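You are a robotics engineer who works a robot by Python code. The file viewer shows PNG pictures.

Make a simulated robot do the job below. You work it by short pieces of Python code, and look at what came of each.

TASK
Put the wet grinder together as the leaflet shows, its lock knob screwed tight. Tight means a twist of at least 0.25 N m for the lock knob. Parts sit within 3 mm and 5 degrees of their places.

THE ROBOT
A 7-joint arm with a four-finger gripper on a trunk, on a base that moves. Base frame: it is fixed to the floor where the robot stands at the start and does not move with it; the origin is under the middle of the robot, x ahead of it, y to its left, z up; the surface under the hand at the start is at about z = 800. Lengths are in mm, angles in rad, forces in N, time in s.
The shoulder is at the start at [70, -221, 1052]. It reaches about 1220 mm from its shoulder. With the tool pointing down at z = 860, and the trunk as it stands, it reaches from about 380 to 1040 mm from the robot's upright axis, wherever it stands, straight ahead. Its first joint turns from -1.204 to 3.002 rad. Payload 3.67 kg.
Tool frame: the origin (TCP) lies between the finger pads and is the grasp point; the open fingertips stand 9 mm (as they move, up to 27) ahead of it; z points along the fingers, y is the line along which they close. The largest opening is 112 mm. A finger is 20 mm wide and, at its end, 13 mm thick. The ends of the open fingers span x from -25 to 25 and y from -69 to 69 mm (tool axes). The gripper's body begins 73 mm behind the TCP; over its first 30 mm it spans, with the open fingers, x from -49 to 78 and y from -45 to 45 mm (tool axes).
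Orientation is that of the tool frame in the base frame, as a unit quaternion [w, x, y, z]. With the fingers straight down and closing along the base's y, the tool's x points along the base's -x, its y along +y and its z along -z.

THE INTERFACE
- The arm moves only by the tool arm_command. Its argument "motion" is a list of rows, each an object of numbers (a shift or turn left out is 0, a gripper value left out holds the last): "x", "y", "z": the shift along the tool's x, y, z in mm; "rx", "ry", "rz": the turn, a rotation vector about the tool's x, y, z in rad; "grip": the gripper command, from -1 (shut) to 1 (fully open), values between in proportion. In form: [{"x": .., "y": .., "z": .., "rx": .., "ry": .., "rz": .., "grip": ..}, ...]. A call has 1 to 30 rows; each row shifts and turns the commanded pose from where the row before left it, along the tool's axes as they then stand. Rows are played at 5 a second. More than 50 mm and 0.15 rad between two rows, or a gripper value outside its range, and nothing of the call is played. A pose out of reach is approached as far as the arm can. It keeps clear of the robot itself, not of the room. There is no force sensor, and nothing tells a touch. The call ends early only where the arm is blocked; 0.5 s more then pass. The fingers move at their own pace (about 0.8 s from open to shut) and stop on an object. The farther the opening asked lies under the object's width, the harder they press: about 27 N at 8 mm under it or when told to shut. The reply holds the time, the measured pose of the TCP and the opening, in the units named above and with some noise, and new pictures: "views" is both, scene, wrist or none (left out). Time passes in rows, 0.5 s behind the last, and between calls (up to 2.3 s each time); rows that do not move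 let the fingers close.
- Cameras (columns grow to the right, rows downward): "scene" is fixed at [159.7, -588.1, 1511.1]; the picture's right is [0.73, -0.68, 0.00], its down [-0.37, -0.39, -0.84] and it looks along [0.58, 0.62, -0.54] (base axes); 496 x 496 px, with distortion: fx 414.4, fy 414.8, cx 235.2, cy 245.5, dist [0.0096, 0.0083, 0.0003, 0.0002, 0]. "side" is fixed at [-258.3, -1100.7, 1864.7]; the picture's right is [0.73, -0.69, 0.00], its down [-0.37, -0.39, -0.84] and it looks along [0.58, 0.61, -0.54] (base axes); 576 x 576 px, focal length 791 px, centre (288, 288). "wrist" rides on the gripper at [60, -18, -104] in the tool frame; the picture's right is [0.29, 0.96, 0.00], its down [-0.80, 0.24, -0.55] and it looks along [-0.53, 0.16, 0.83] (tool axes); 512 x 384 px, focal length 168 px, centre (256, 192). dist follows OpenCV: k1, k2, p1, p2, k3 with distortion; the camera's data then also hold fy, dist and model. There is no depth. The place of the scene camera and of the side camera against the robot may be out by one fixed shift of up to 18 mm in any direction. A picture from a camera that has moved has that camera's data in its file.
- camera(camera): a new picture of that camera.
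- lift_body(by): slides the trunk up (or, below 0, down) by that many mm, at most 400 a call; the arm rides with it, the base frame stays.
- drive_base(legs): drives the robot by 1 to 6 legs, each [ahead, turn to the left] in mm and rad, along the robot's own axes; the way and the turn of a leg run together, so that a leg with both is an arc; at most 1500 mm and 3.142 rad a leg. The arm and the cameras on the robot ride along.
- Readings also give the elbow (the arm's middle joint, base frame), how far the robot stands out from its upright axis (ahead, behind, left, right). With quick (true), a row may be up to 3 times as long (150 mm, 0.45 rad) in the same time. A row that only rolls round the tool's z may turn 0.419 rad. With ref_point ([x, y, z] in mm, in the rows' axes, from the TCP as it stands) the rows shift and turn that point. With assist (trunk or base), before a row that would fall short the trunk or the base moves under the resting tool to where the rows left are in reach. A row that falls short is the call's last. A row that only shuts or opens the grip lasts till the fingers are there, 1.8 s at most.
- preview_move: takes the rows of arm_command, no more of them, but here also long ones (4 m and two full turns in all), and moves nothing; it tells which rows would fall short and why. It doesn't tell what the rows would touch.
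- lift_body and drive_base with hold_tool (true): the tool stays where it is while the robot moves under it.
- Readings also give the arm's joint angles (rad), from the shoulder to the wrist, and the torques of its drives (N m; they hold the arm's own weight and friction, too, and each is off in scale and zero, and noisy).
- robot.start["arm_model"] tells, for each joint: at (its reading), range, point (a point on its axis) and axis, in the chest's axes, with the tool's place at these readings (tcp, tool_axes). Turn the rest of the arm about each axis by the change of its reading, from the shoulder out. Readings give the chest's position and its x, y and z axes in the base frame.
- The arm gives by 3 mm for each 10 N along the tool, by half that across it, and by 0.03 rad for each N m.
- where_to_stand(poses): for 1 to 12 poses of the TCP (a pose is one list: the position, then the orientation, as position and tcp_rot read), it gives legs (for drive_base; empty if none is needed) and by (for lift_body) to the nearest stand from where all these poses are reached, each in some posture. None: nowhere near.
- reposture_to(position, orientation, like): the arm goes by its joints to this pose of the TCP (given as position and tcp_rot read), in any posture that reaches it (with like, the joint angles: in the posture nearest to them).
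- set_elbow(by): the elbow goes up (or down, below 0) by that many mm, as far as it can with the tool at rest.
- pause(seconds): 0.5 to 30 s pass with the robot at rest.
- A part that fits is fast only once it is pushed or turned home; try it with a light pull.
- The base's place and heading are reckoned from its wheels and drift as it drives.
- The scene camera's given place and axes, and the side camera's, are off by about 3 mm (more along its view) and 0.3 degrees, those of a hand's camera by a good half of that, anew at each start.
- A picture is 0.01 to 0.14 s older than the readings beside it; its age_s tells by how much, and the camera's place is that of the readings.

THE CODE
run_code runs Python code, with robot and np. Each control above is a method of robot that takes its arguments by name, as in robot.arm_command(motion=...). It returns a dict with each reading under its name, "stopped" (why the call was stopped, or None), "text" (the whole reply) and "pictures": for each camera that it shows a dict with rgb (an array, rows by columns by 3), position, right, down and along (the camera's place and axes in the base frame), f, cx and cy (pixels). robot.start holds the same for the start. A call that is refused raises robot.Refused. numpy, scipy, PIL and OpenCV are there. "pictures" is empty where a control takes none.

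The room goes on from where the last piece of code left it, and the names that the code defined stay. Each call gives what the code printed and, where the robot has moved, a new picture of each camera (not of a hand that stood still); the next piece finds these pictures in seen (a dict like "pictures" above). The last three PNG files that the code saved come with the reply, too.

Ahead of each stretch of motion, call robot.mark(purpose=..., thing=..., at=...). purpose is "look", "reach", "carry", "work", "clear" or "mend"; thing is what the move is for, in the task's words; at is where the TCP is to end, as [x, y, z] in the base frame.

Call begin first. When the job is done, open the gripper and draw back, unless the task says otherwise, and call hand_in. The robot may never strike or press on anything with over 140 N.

Request:
begin()

```text
The code runs in /workdir/runs/start0.
clock: 0.0
position: [650.4, -340.2, 1205.5]
tcp_rot: [0.0, 0.0, 1.0, 0.0]
opening: 112.0
joint angles: [2.96, 0.005, -0.227, 1.74, 0.038, -1.222, -0.237]
joint torques: [17.9, -4.55, -0.8, -19.64, 0.05, -0.08, 0.05]
elbow: [199.3, -231.7, 1554.1]
trunk travel left (down, up): [-500.0, 340.0]
robot x, y, heading: [-4.8, -5.2, -0.004]
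stands out: [706.0, 280.0, 300.0, 419.0]
chest position: [-0.2, -0.3, 1051.6]
chest axes: [[1.0, 0.0, -0.0001], [0.0, 1.0, 0.0003], [0.0001, -0.0003, 1.0]]
at 0 s; pictures: scene, wrist, side
```

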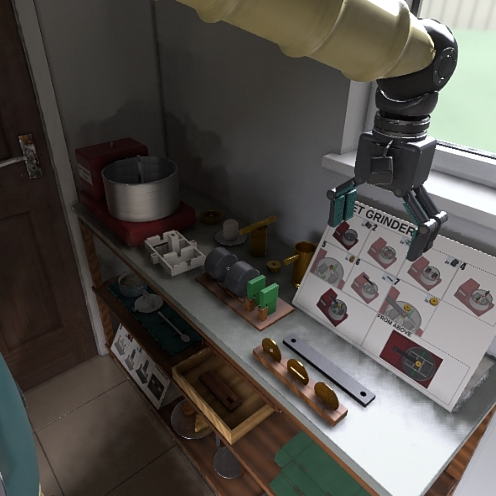

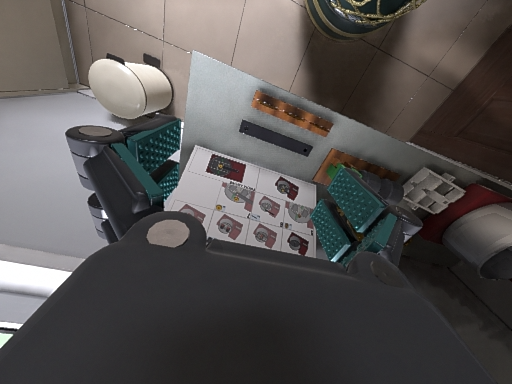

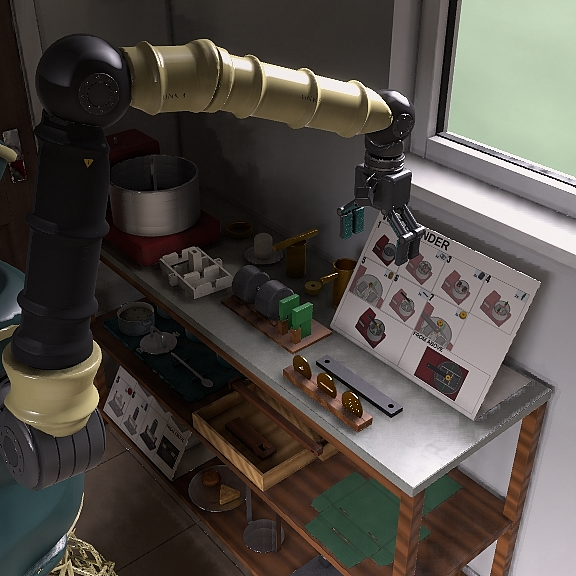

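```python
from PIL import Image
import cv2, os
print(robot.start.keys())
P=robot.start['pictures']
for k,v in P.items():
    print(k,{a:(b if a!='rgb' else b.shape) for a,b in v.items()})
print(robot.start['arm_model'])
def crop(img,box,s,name):
    im=Image.fromarray(img).crop(box)
    im=im.resize((int(im.width*s),int(im.height*s)),Image.LANCZOS)
    im.save(name)
crop(P['scene']['rgb'],(280,190,496,420),5,'a.png')
crop(P['side']['rgb'],(320,200,550,430),5,'b.png')
crop(P['wrist']['rgb'],(160,130,330,270),6,'c.png')
```

```text
dict_keys(['stopped', 'text', 'clock', 'position', 'tcp_rot', 'opening', 'joint angles', 'joint torques', 'elbow', 'trunk travel left (down, up)', 'robot x, y, heading', 'stands out', 'chest position', 'chest axes', 'pictures', 'arm_model'])
scene {'position': array([ 159.7, -588.1, 1511.1]), 'right': array([ 0.7316, -0.6818,  0.    ]), 'down': array([-0.3652, -0.3918, -0.8445]), 'along': array([ 0.5757,  0.6178, -0.5356]), 'f': 414.4, 'cx': 235.2, 'cy': 245.5, 'fy': 414.8, 'dist': array([0.0096, 0.0083, 0.0003, 0.0002, 0.    ]), 'model': 'radial', 'age_s': 0.088, 'rgb': (496, 496, 3)}
wrist {'position': array([ 589.5, -360.2, 1309.6]), 'right': array([-2.870e-01,  9.579e-01,  3.000e-04]), 'down': array([0.7973, 0.2387, 0.5544]), 'along': array([ 0.531 ,  0.1593, -0.8323]), 'f': 168.1, 'cx': 256.0, 'cy': 192.0, 'age_s': 0.089, 'rgb': (384, 512, 3)}
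side {'position': array([ -258.3, -1100.7,  1864.7]), 'right': array([ 0.7273, -0.6864,  0.    ]), 'down': array([-0.3687, -0.3907, -0.8434]), 'along': array([ 0.5789,  0.6134, -0.5372]), 'f': 791.3, 'cx': 288.0, 'cy': 288.0, 'age_s': 0.071, 'rgb': (576, 576, 3)}
{'at': [2.95938, 0.00524, -0.22689, 1.74079, 0.0377, -1.22225, -0.23702], 'range': [[-1.15192, 2.96706], [-0.40143, 2.56563], [-2.56563, 2.56563], [0.03491, 2.51327], [-2.86234, 2.86234], [-2.00713, 2.00713], [-3.00197, 3.00197]], 'point': [[69.9, -135.8, 0.1], [69.9, -221.1, 0.2], [98.1, -221.9, 153.6], [199.0, -231.9, 505.1], [351.8, -267.5, 487.0], [650.0, -339.6, 375.6], [650.0, -339.6, 320.6]], 'axis': [[0.0, -1.0, 0.0003], [0.9835, -0.0001, -0.181], [0.181, -0.005, 0.9835], [0.2222, 0.9743, -0.036], [0.9136, -0.221, -0.3413], [-0.2349, -0.972, 0.0006], [0.0002, -0.0006, -1.0]], 'slides': [False, False, False, False, False, False, False], 'tcp': [650.0, -339.7, 154.1], 'tool_axes': [[-1.0, 0.0, -0.0002], [0.0, 1.0, -0.0006], [0.0002, -0.0006, -1.0]]}
at 0 s; pictures: a.png, b.png, c.png
```

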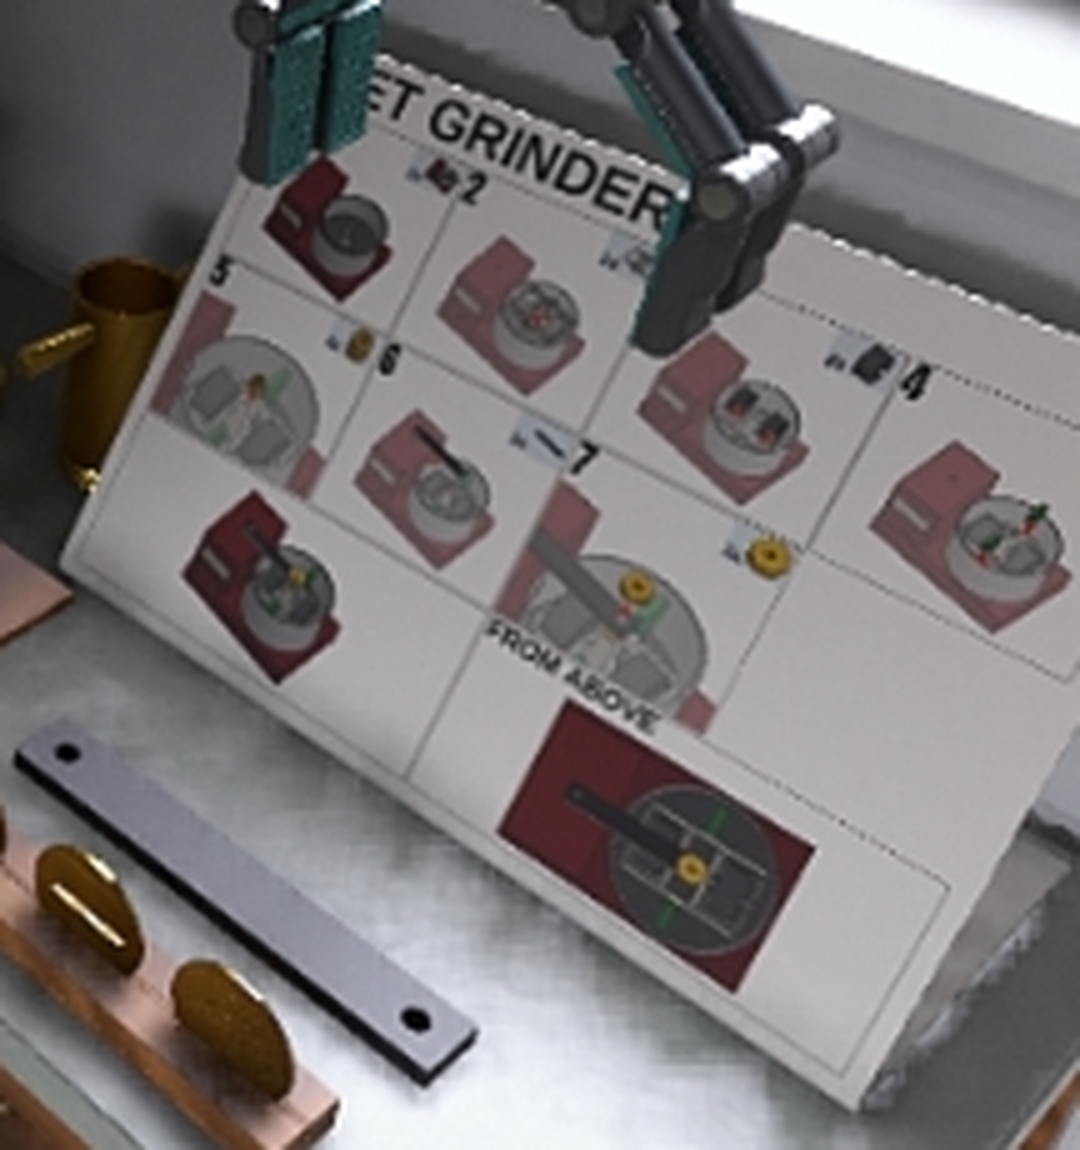

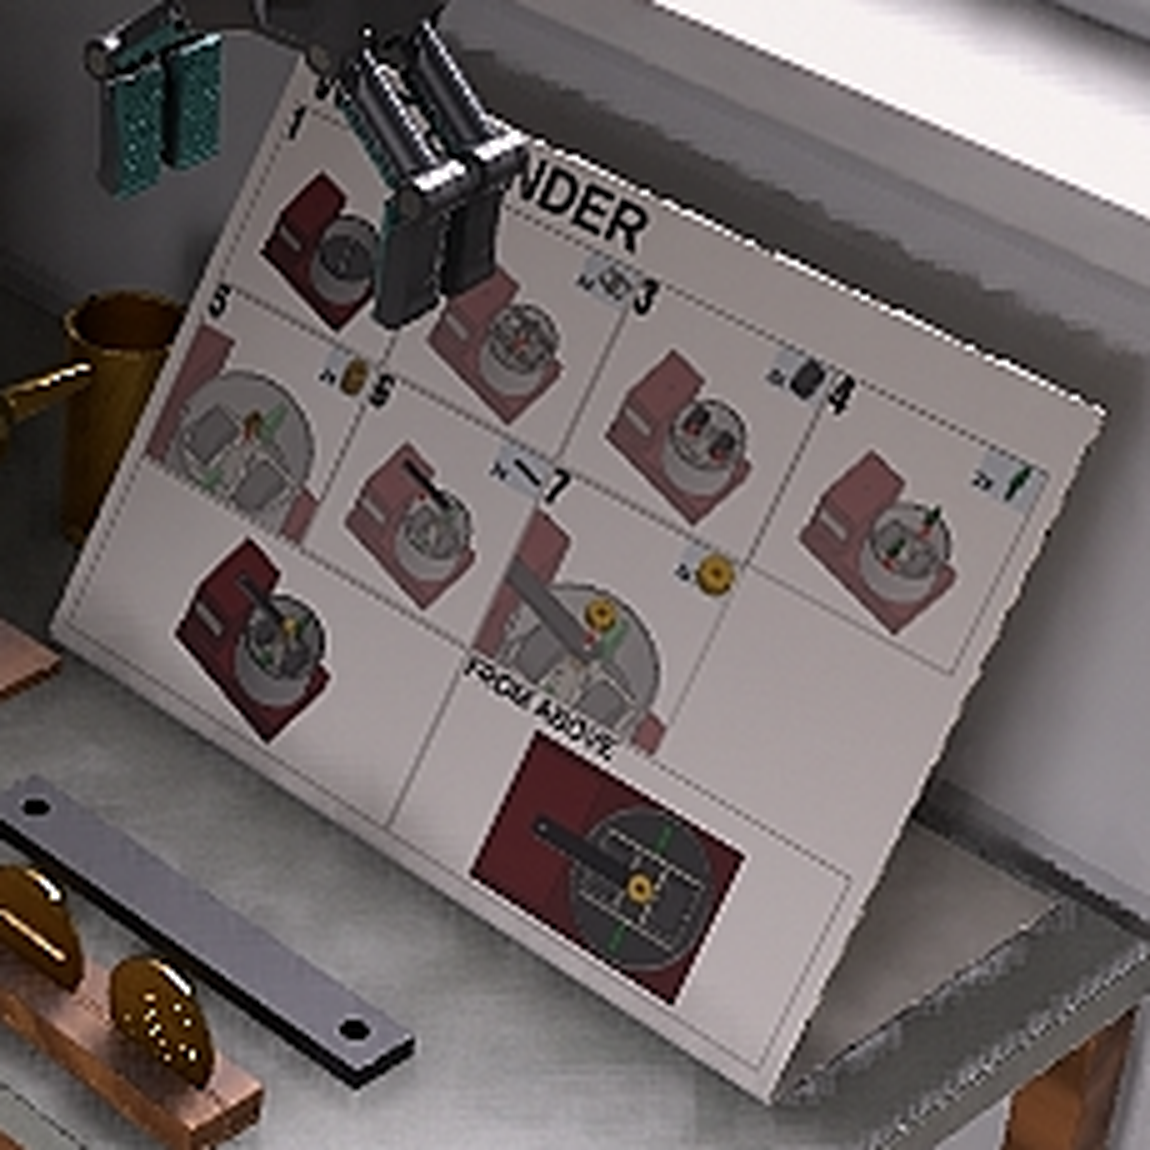

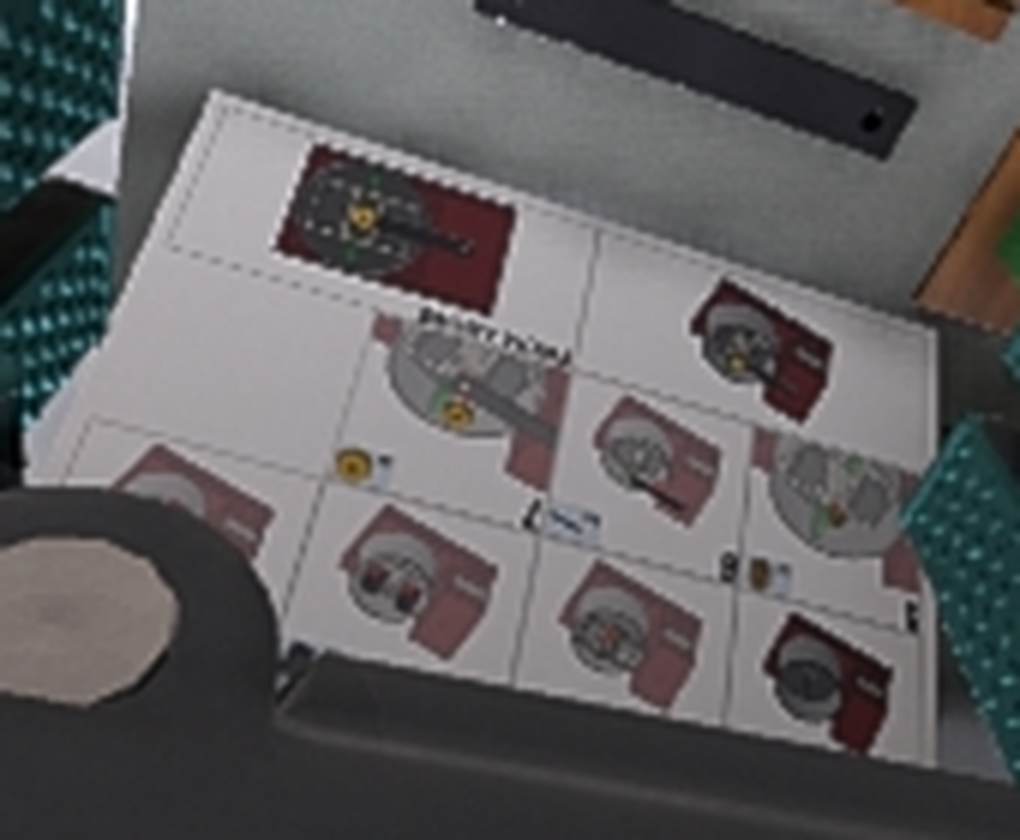

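```python
crop(P['scene']['rgb'],(60,120,230,290),6,'a.png')
crop(P['scene']['rgb'],(180,190,350,360),6,'b.png')
crop(P['side']['rgb'],(150,200,370,380),5,'c.png')
```

```text
at 0 s; pictures: a.png, b.png, c.png
```

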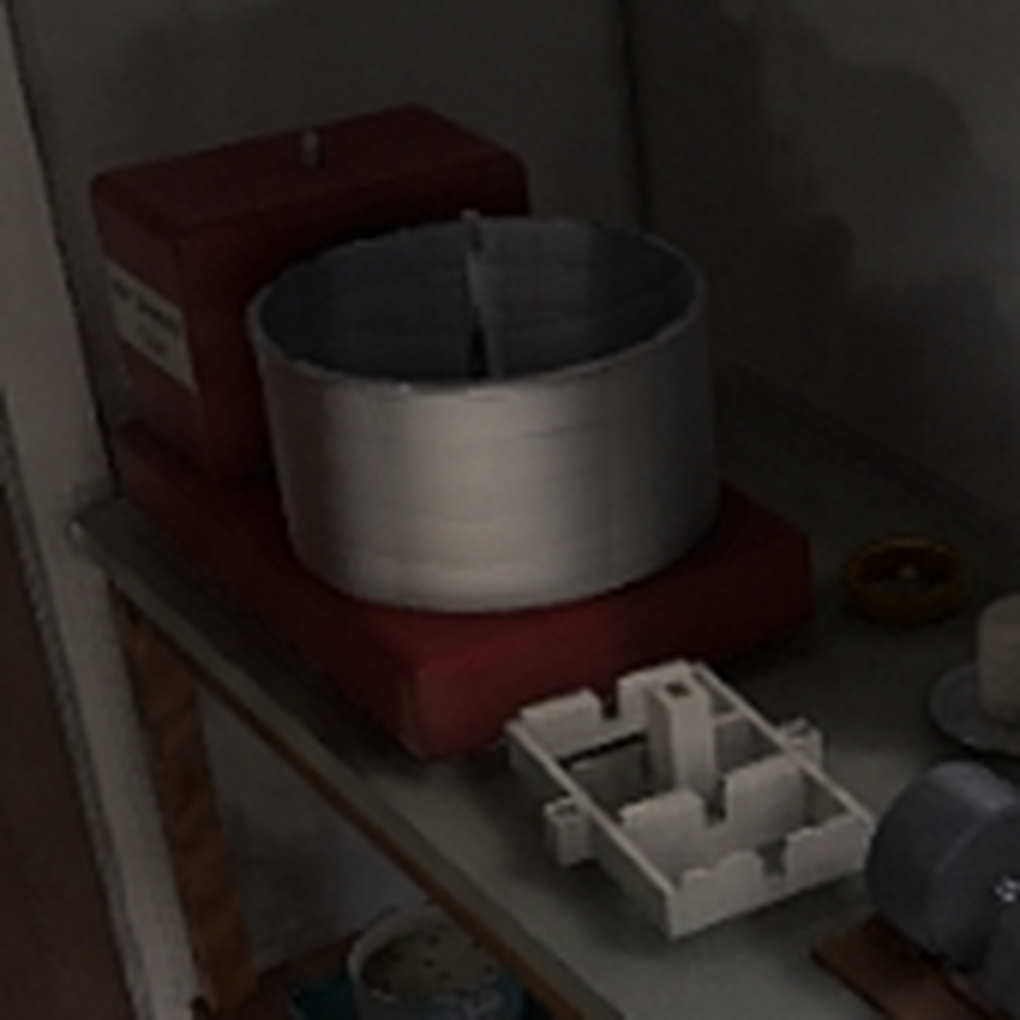

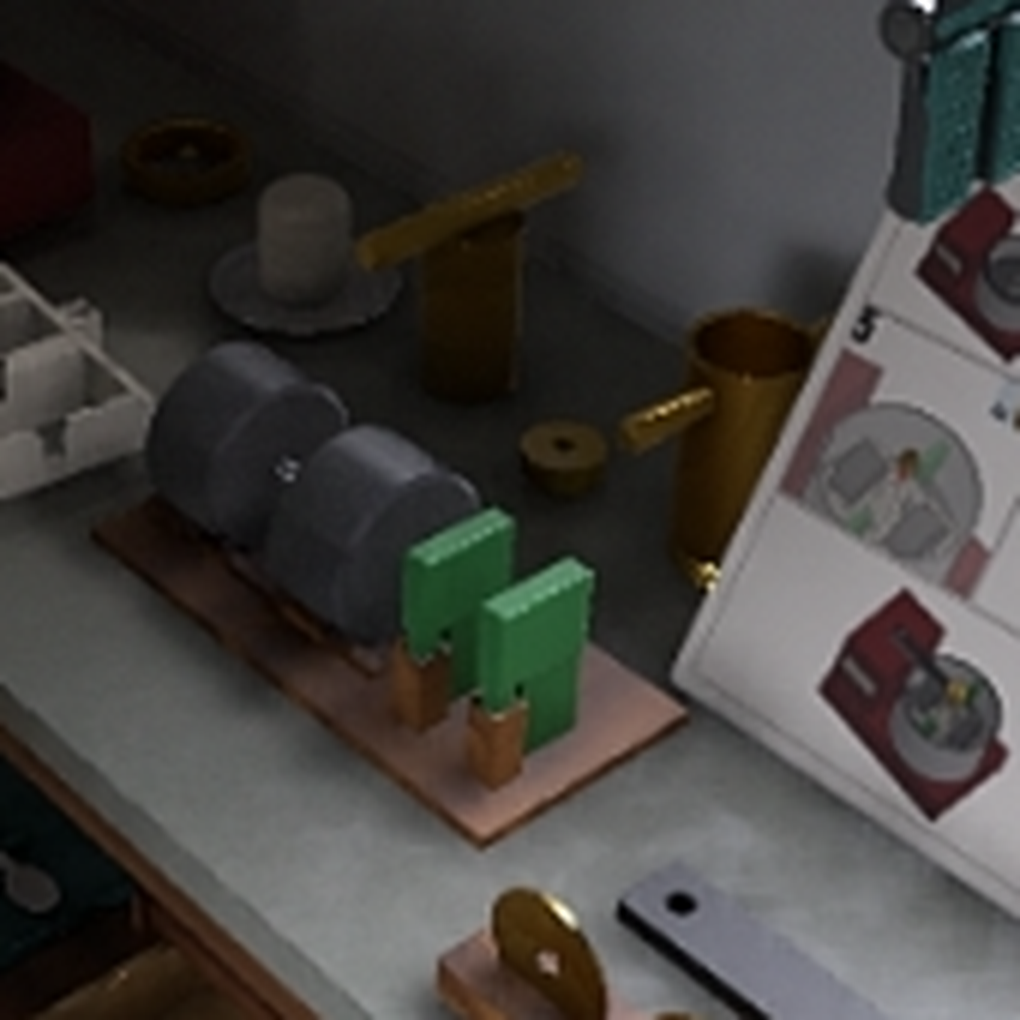

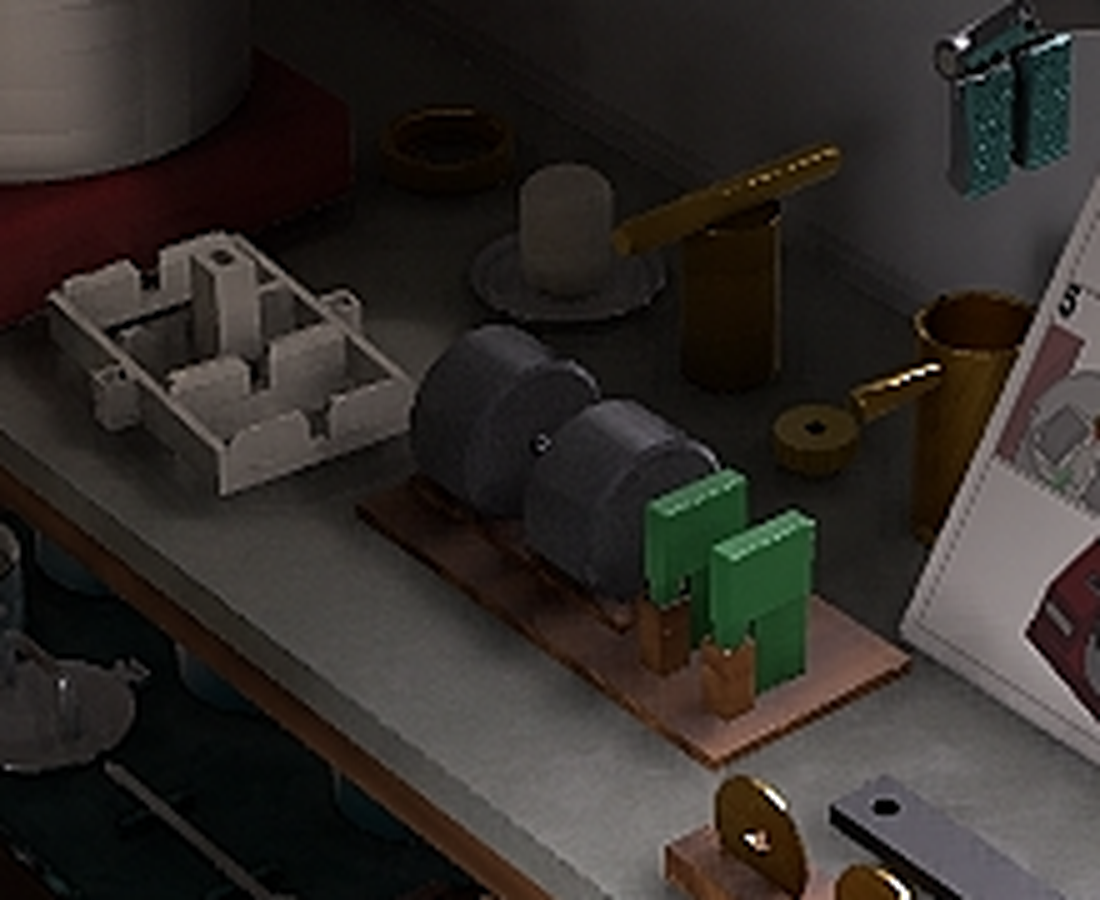

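```python
def grab(cam,n=6):
    ims=[]
    for i in range(n):
        r=robot.camera(camera=cam)
        p=r['pictures'][cam]
        ims.append(p['rgb'].astype(np.float32))
    q=dict(p); q['rgb']=np.mean(ims,0)
    q['reading']={k:v for k,v in r.items() if k not in('pictures',)}
    return q
def crop(img,box,s,name,gamma=1.0,gain=1.0,grid=None):
    a=np.asarray(img,np.float32)[box[1]:box[3],box[0]:box[2]]
    a=cv2.resize(a,None,fx=s,fy=s,interpolation=cv2.INTER_CUBIC)
    a=np.clip(a*gain,0,255)
    a=(255*(a/255)**gamma).astype(np.uint8).copy()
    if grid:
        for x in range((box[0]//grid+1)*grid,box[2],grid):
            X=int((x-box[0]+0.5)*s); cv2.line(a,(X,0),(X,8),(255,255,0),1); cv2.putText(a,str(x),(X-12,20),0,0.4,(255,255,0),1)
        for y in range((box[1]//grid+1)*grid,box[3],grid):
            Y=int((y-box[1]+0.5)*s); cv2.line(a,(0,Y),(8,Y),(255,255,0),1); cv2.putText(a,str(y),(10,Y+4),0,0.4,(255,255,0),1)
    if name: Image.fromarray(a).save(name)
    return a
S0=grab('scene',8);D0=grab('side',8);W0=grab('wrist',8)
print(S0['reading'])
crop(S0['rgb'],(0,0,496,496),2.4,'a.png',0.6)
crop(D0['rgb'],(0,0,576,576),2.2,'b.png',0.6)
crop(W0['rgb'],(230,60,512,300),4,'c.png',0.7)
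```

```text
{'stopped': None, 'text': 'taken', 'taken': ''}
at 0 s; pictures: a.png, b.png, c.png
```

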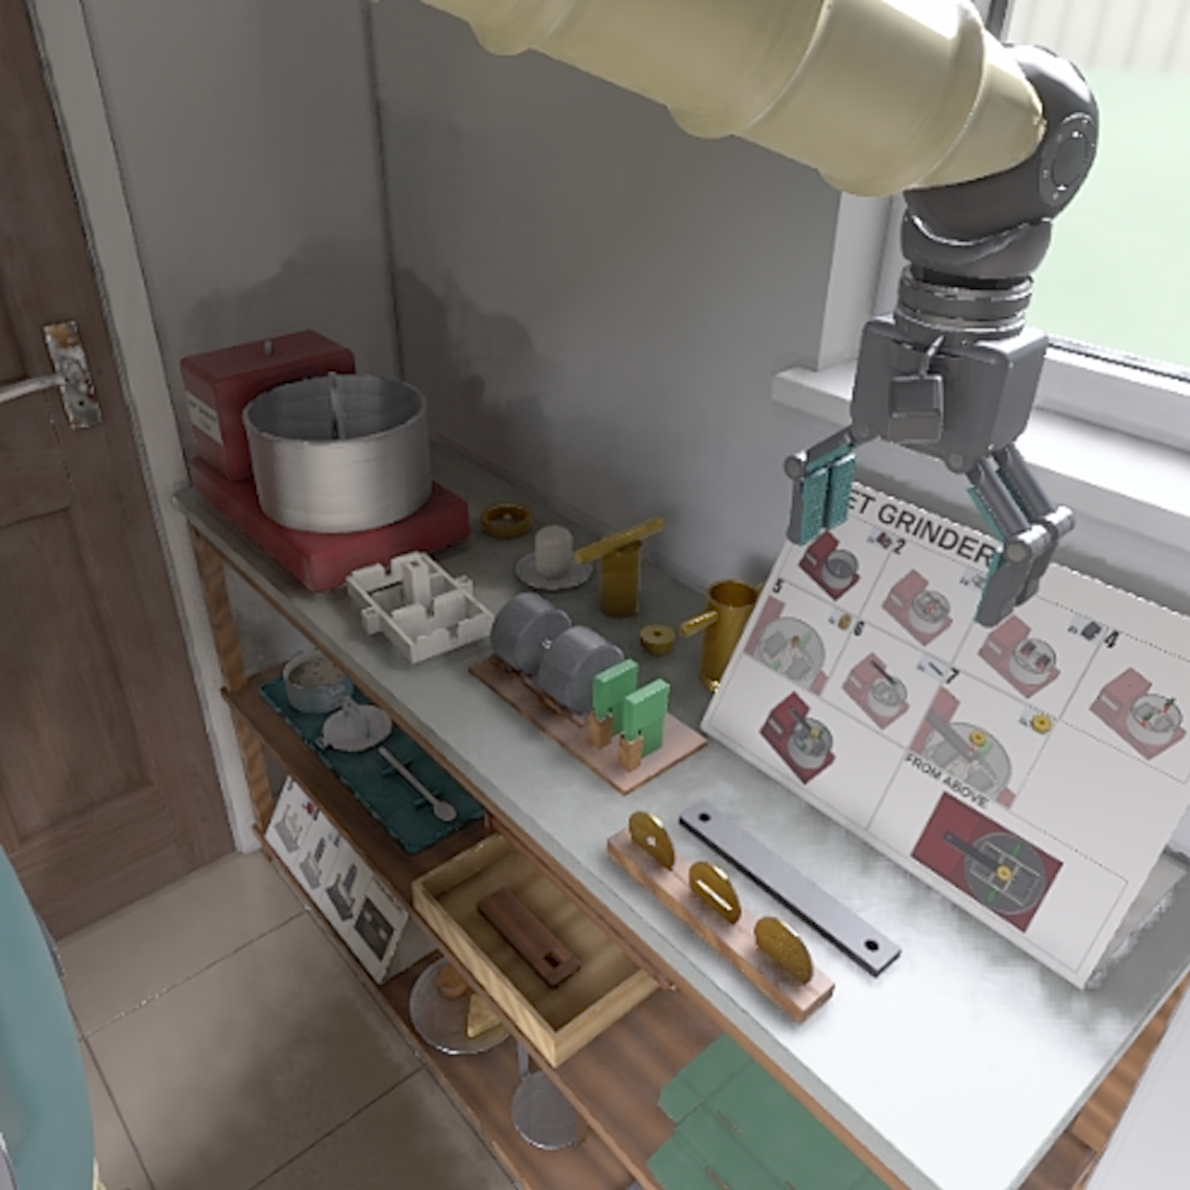

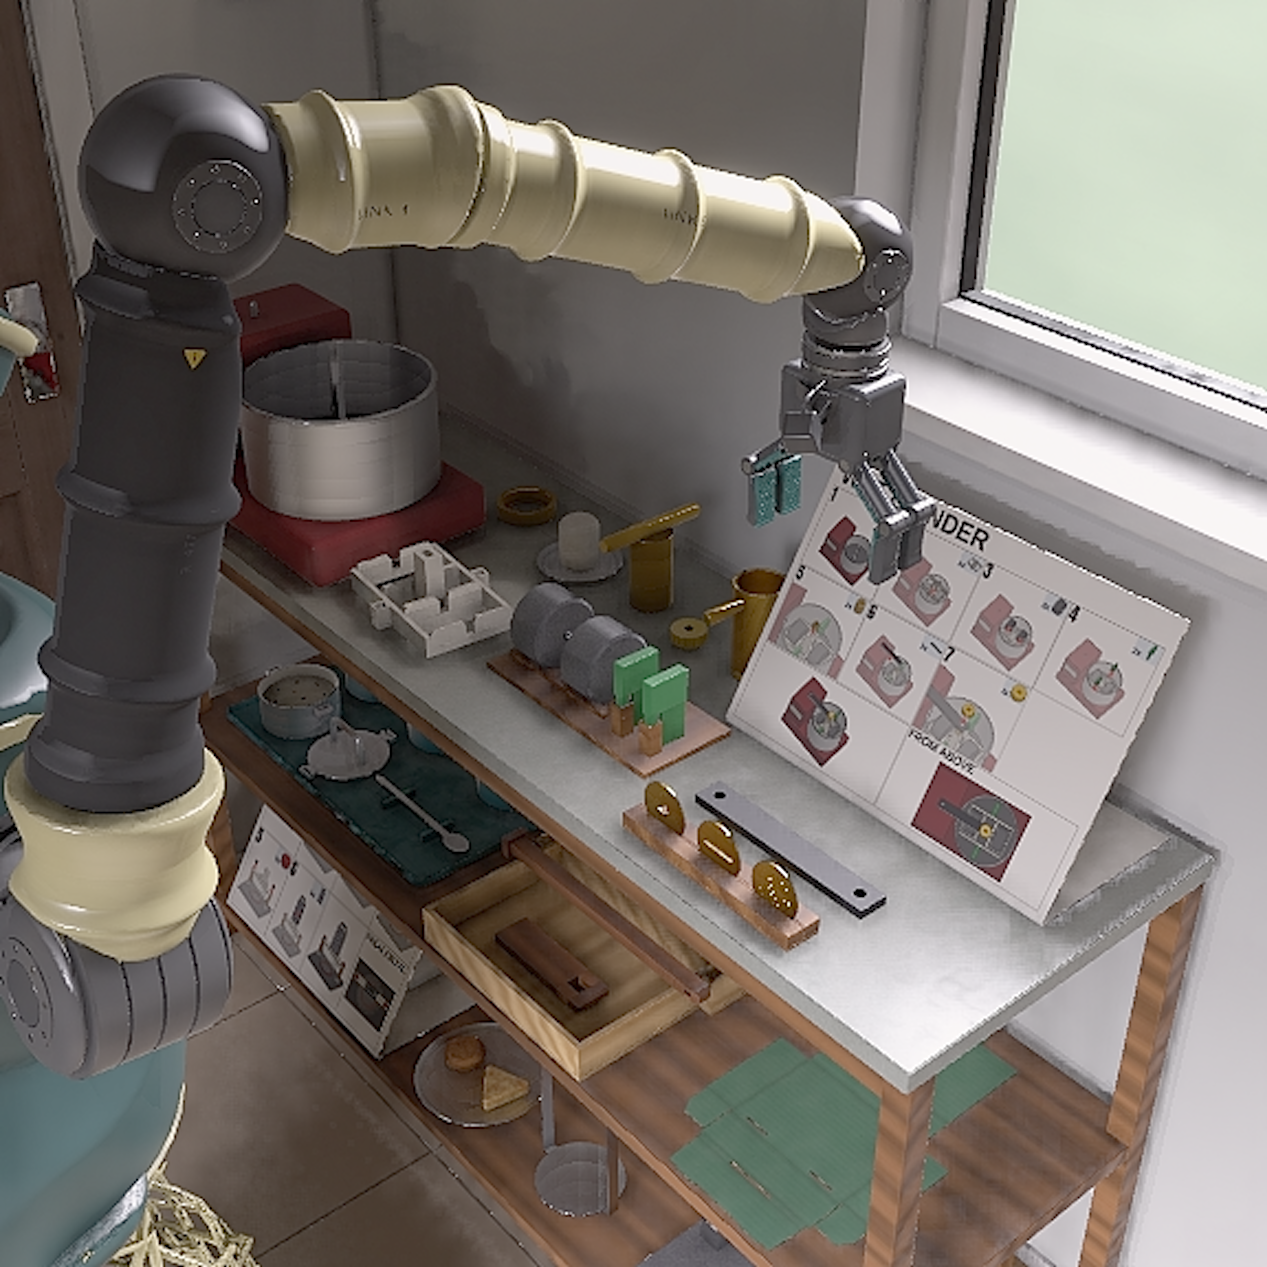

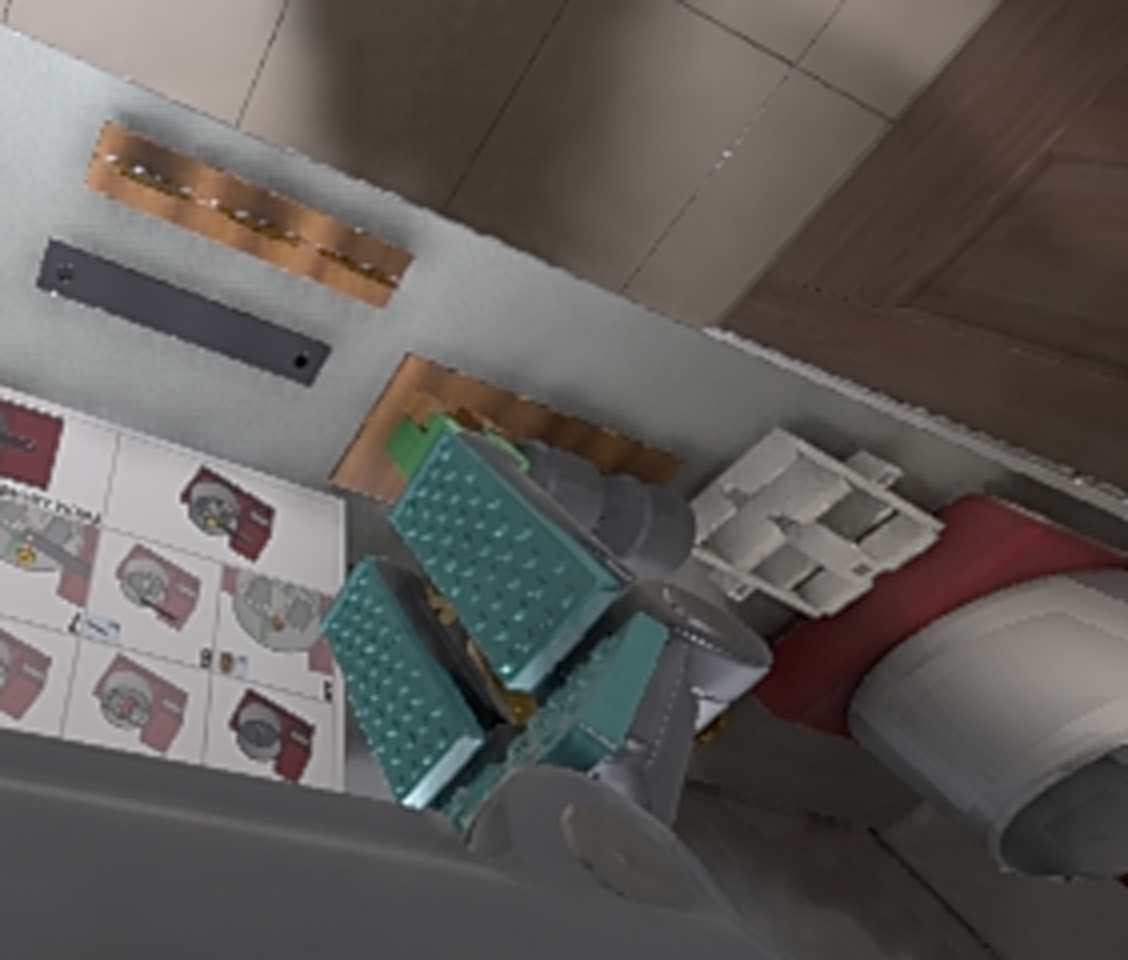

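```python
from scipy.spatial.transform import Rotation as Rot
from scipy.optimize import least_squares
np.set_printoptions(precision=3,suppress=True,linewidth=160)
def camR(c): return np.array([c['right'],c['down'],c['along']],float)
def proj(c,X):
    X=np.atleast_2d(np.asarray(X,float))
    q=(X-c['position'])@camR(c).T
    x=q[:,0]/q[:,2];y=q[:,1]/q[:,2]
    if 'dist' in c:
        k1,k2,p1,p2,k3=c['dist']; r2=x*x+y*y
        f=1+k1*r2+k2*r2**2+k3*r2**3
        x,y=x*f+2*p1*x*y+p2*(r2+2*x*x),y*f+p1*(r2+2*y*y)+2*p2*x*y
    return np.stack([c['f']*x+c['cx'],c.get('fy',c['f'])*y+c['cy']],1)
def ray(c,u,v):
    x=(u-c['cx'])/c['f'];y=(v-c['cy'])/c.get('fy',c['f'])
    if 'dist' in c:
        K=np.array([[c['f'],0,c['cx']],[0,c.get('fy',c['f']),c['cy']],[0,0,1]])
        x,y=cv2.undistortPoints(np.array([[[u,v]]],float),K,np.array(c['dist']))[0,0]
    d=np.array([x,y,1])@camR(c); return d/np.linalg.norm(d)
def onz(c,u,v,z):
    d=ray(c,u,v); t=(z-c['position'][2])/d[2]; return c['position']+t*d
def tri(obs):
    A=np.zeros((3,3));b=np.zeros(3)
    for c,u,v in obs:
        d=ray(c,u,v);M=np.eye(3)-np.outer(d,d);A+=M;b+=M@c['position']
    X=np.linalg.solve(A,b)
    return X,[np.round(proj(c,X)[0]-[u,v],2) for c,u,v in obs]
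crop(S0['rgb'],(70,130,210,290),7,'a.png',0.55,grid=10)
crop(D0['rgb'],(100,120,240,310),6,'b.png',0.55,grid=10)
crop(W0['rgb'],(390,150,512,290),8,'c.png',0.6,grid=10)
```

```text
at 0 s; pictures: a.png, b.png, c.png
```

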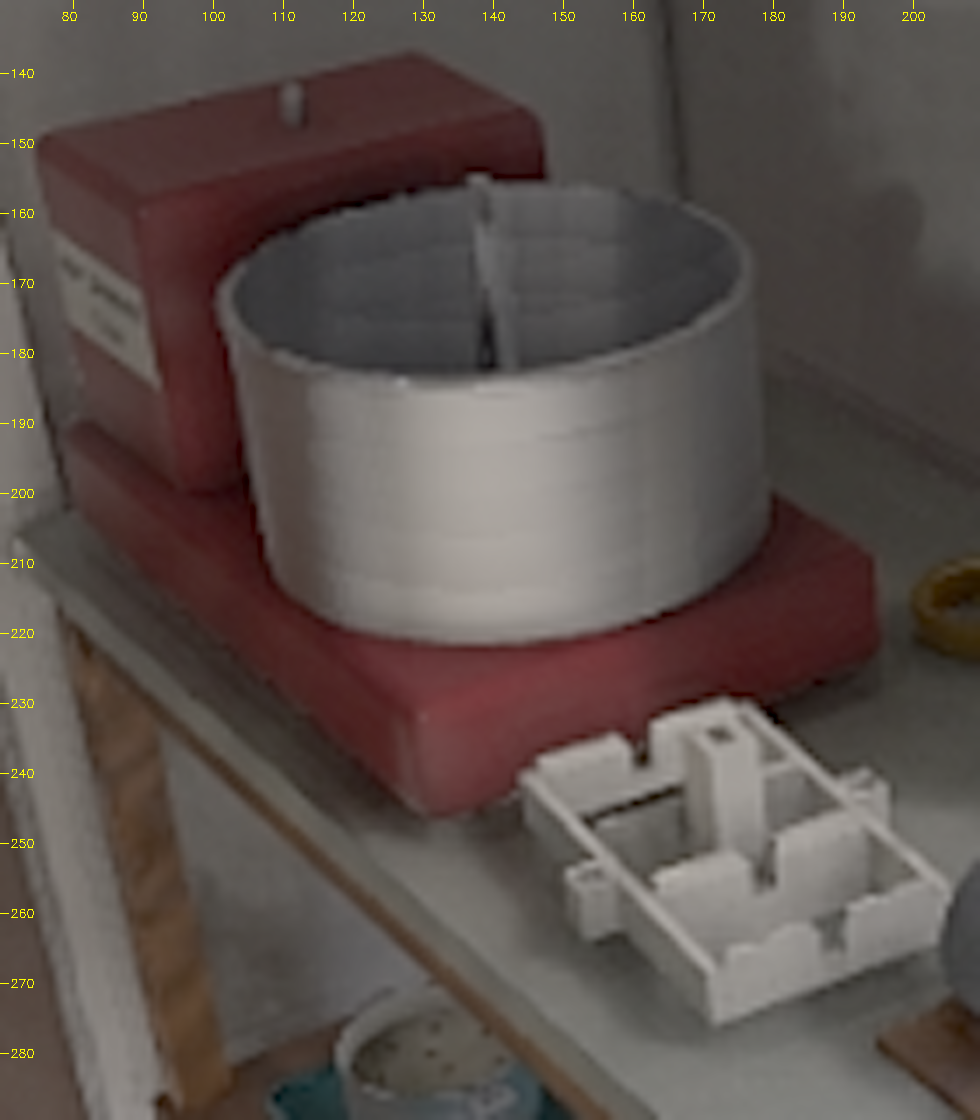

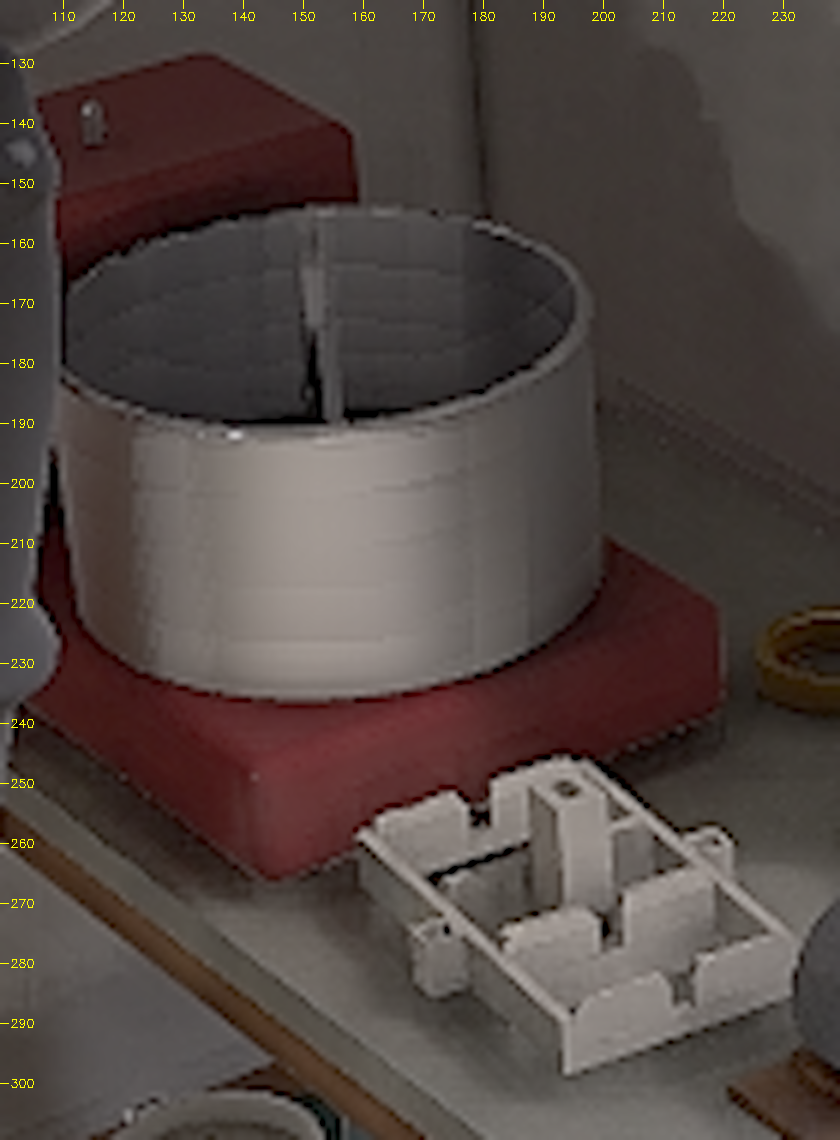

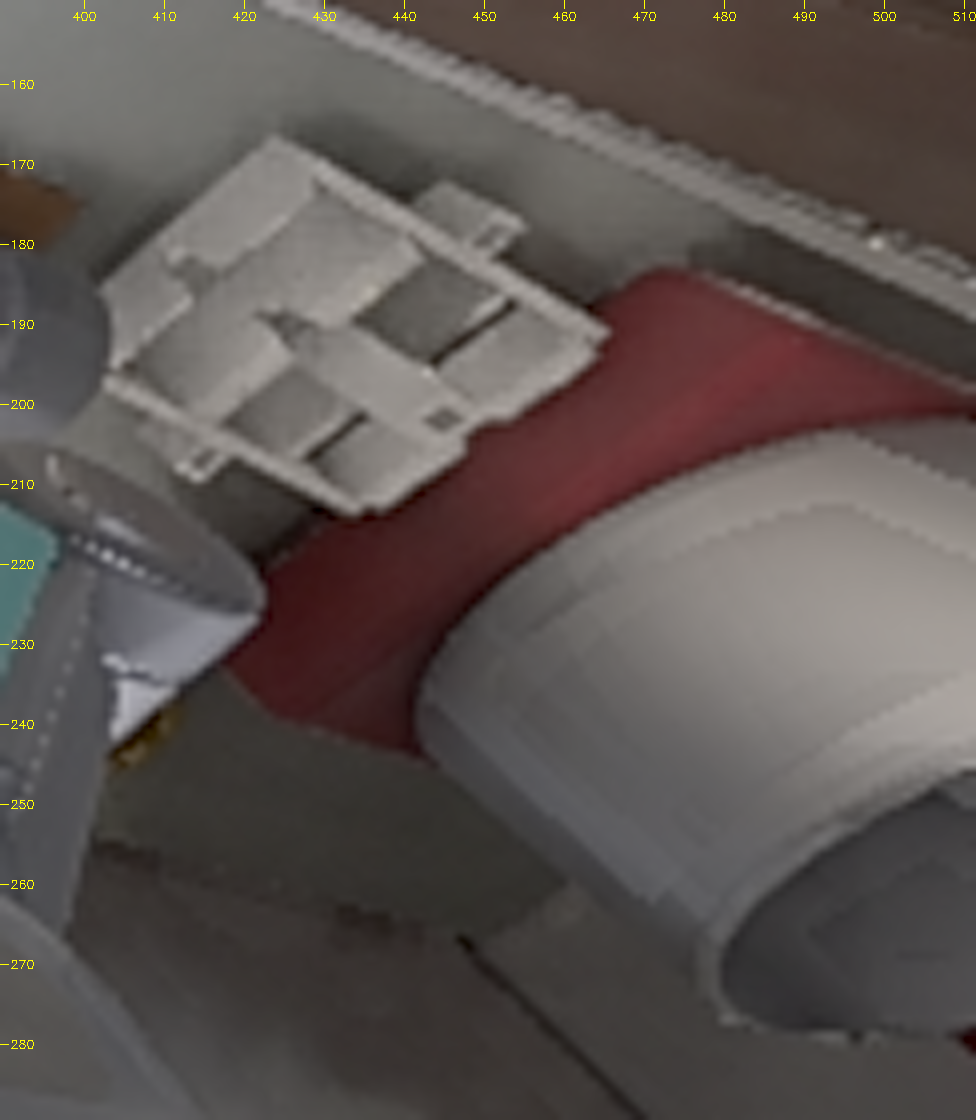

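```python
crop(S0['rgb'],(190,195,390,430),5,'a.png',0.6,grid=10)
crop(D0['rgb'],(215,210,425,440),5,'b.png',0.6,grid=10)
crop(W0['rgb'],(170,40,410,200),5,'c.png',0.6,grid=10)
```

```text
at 0 s; pictures: a.png, b.png, c.png
```

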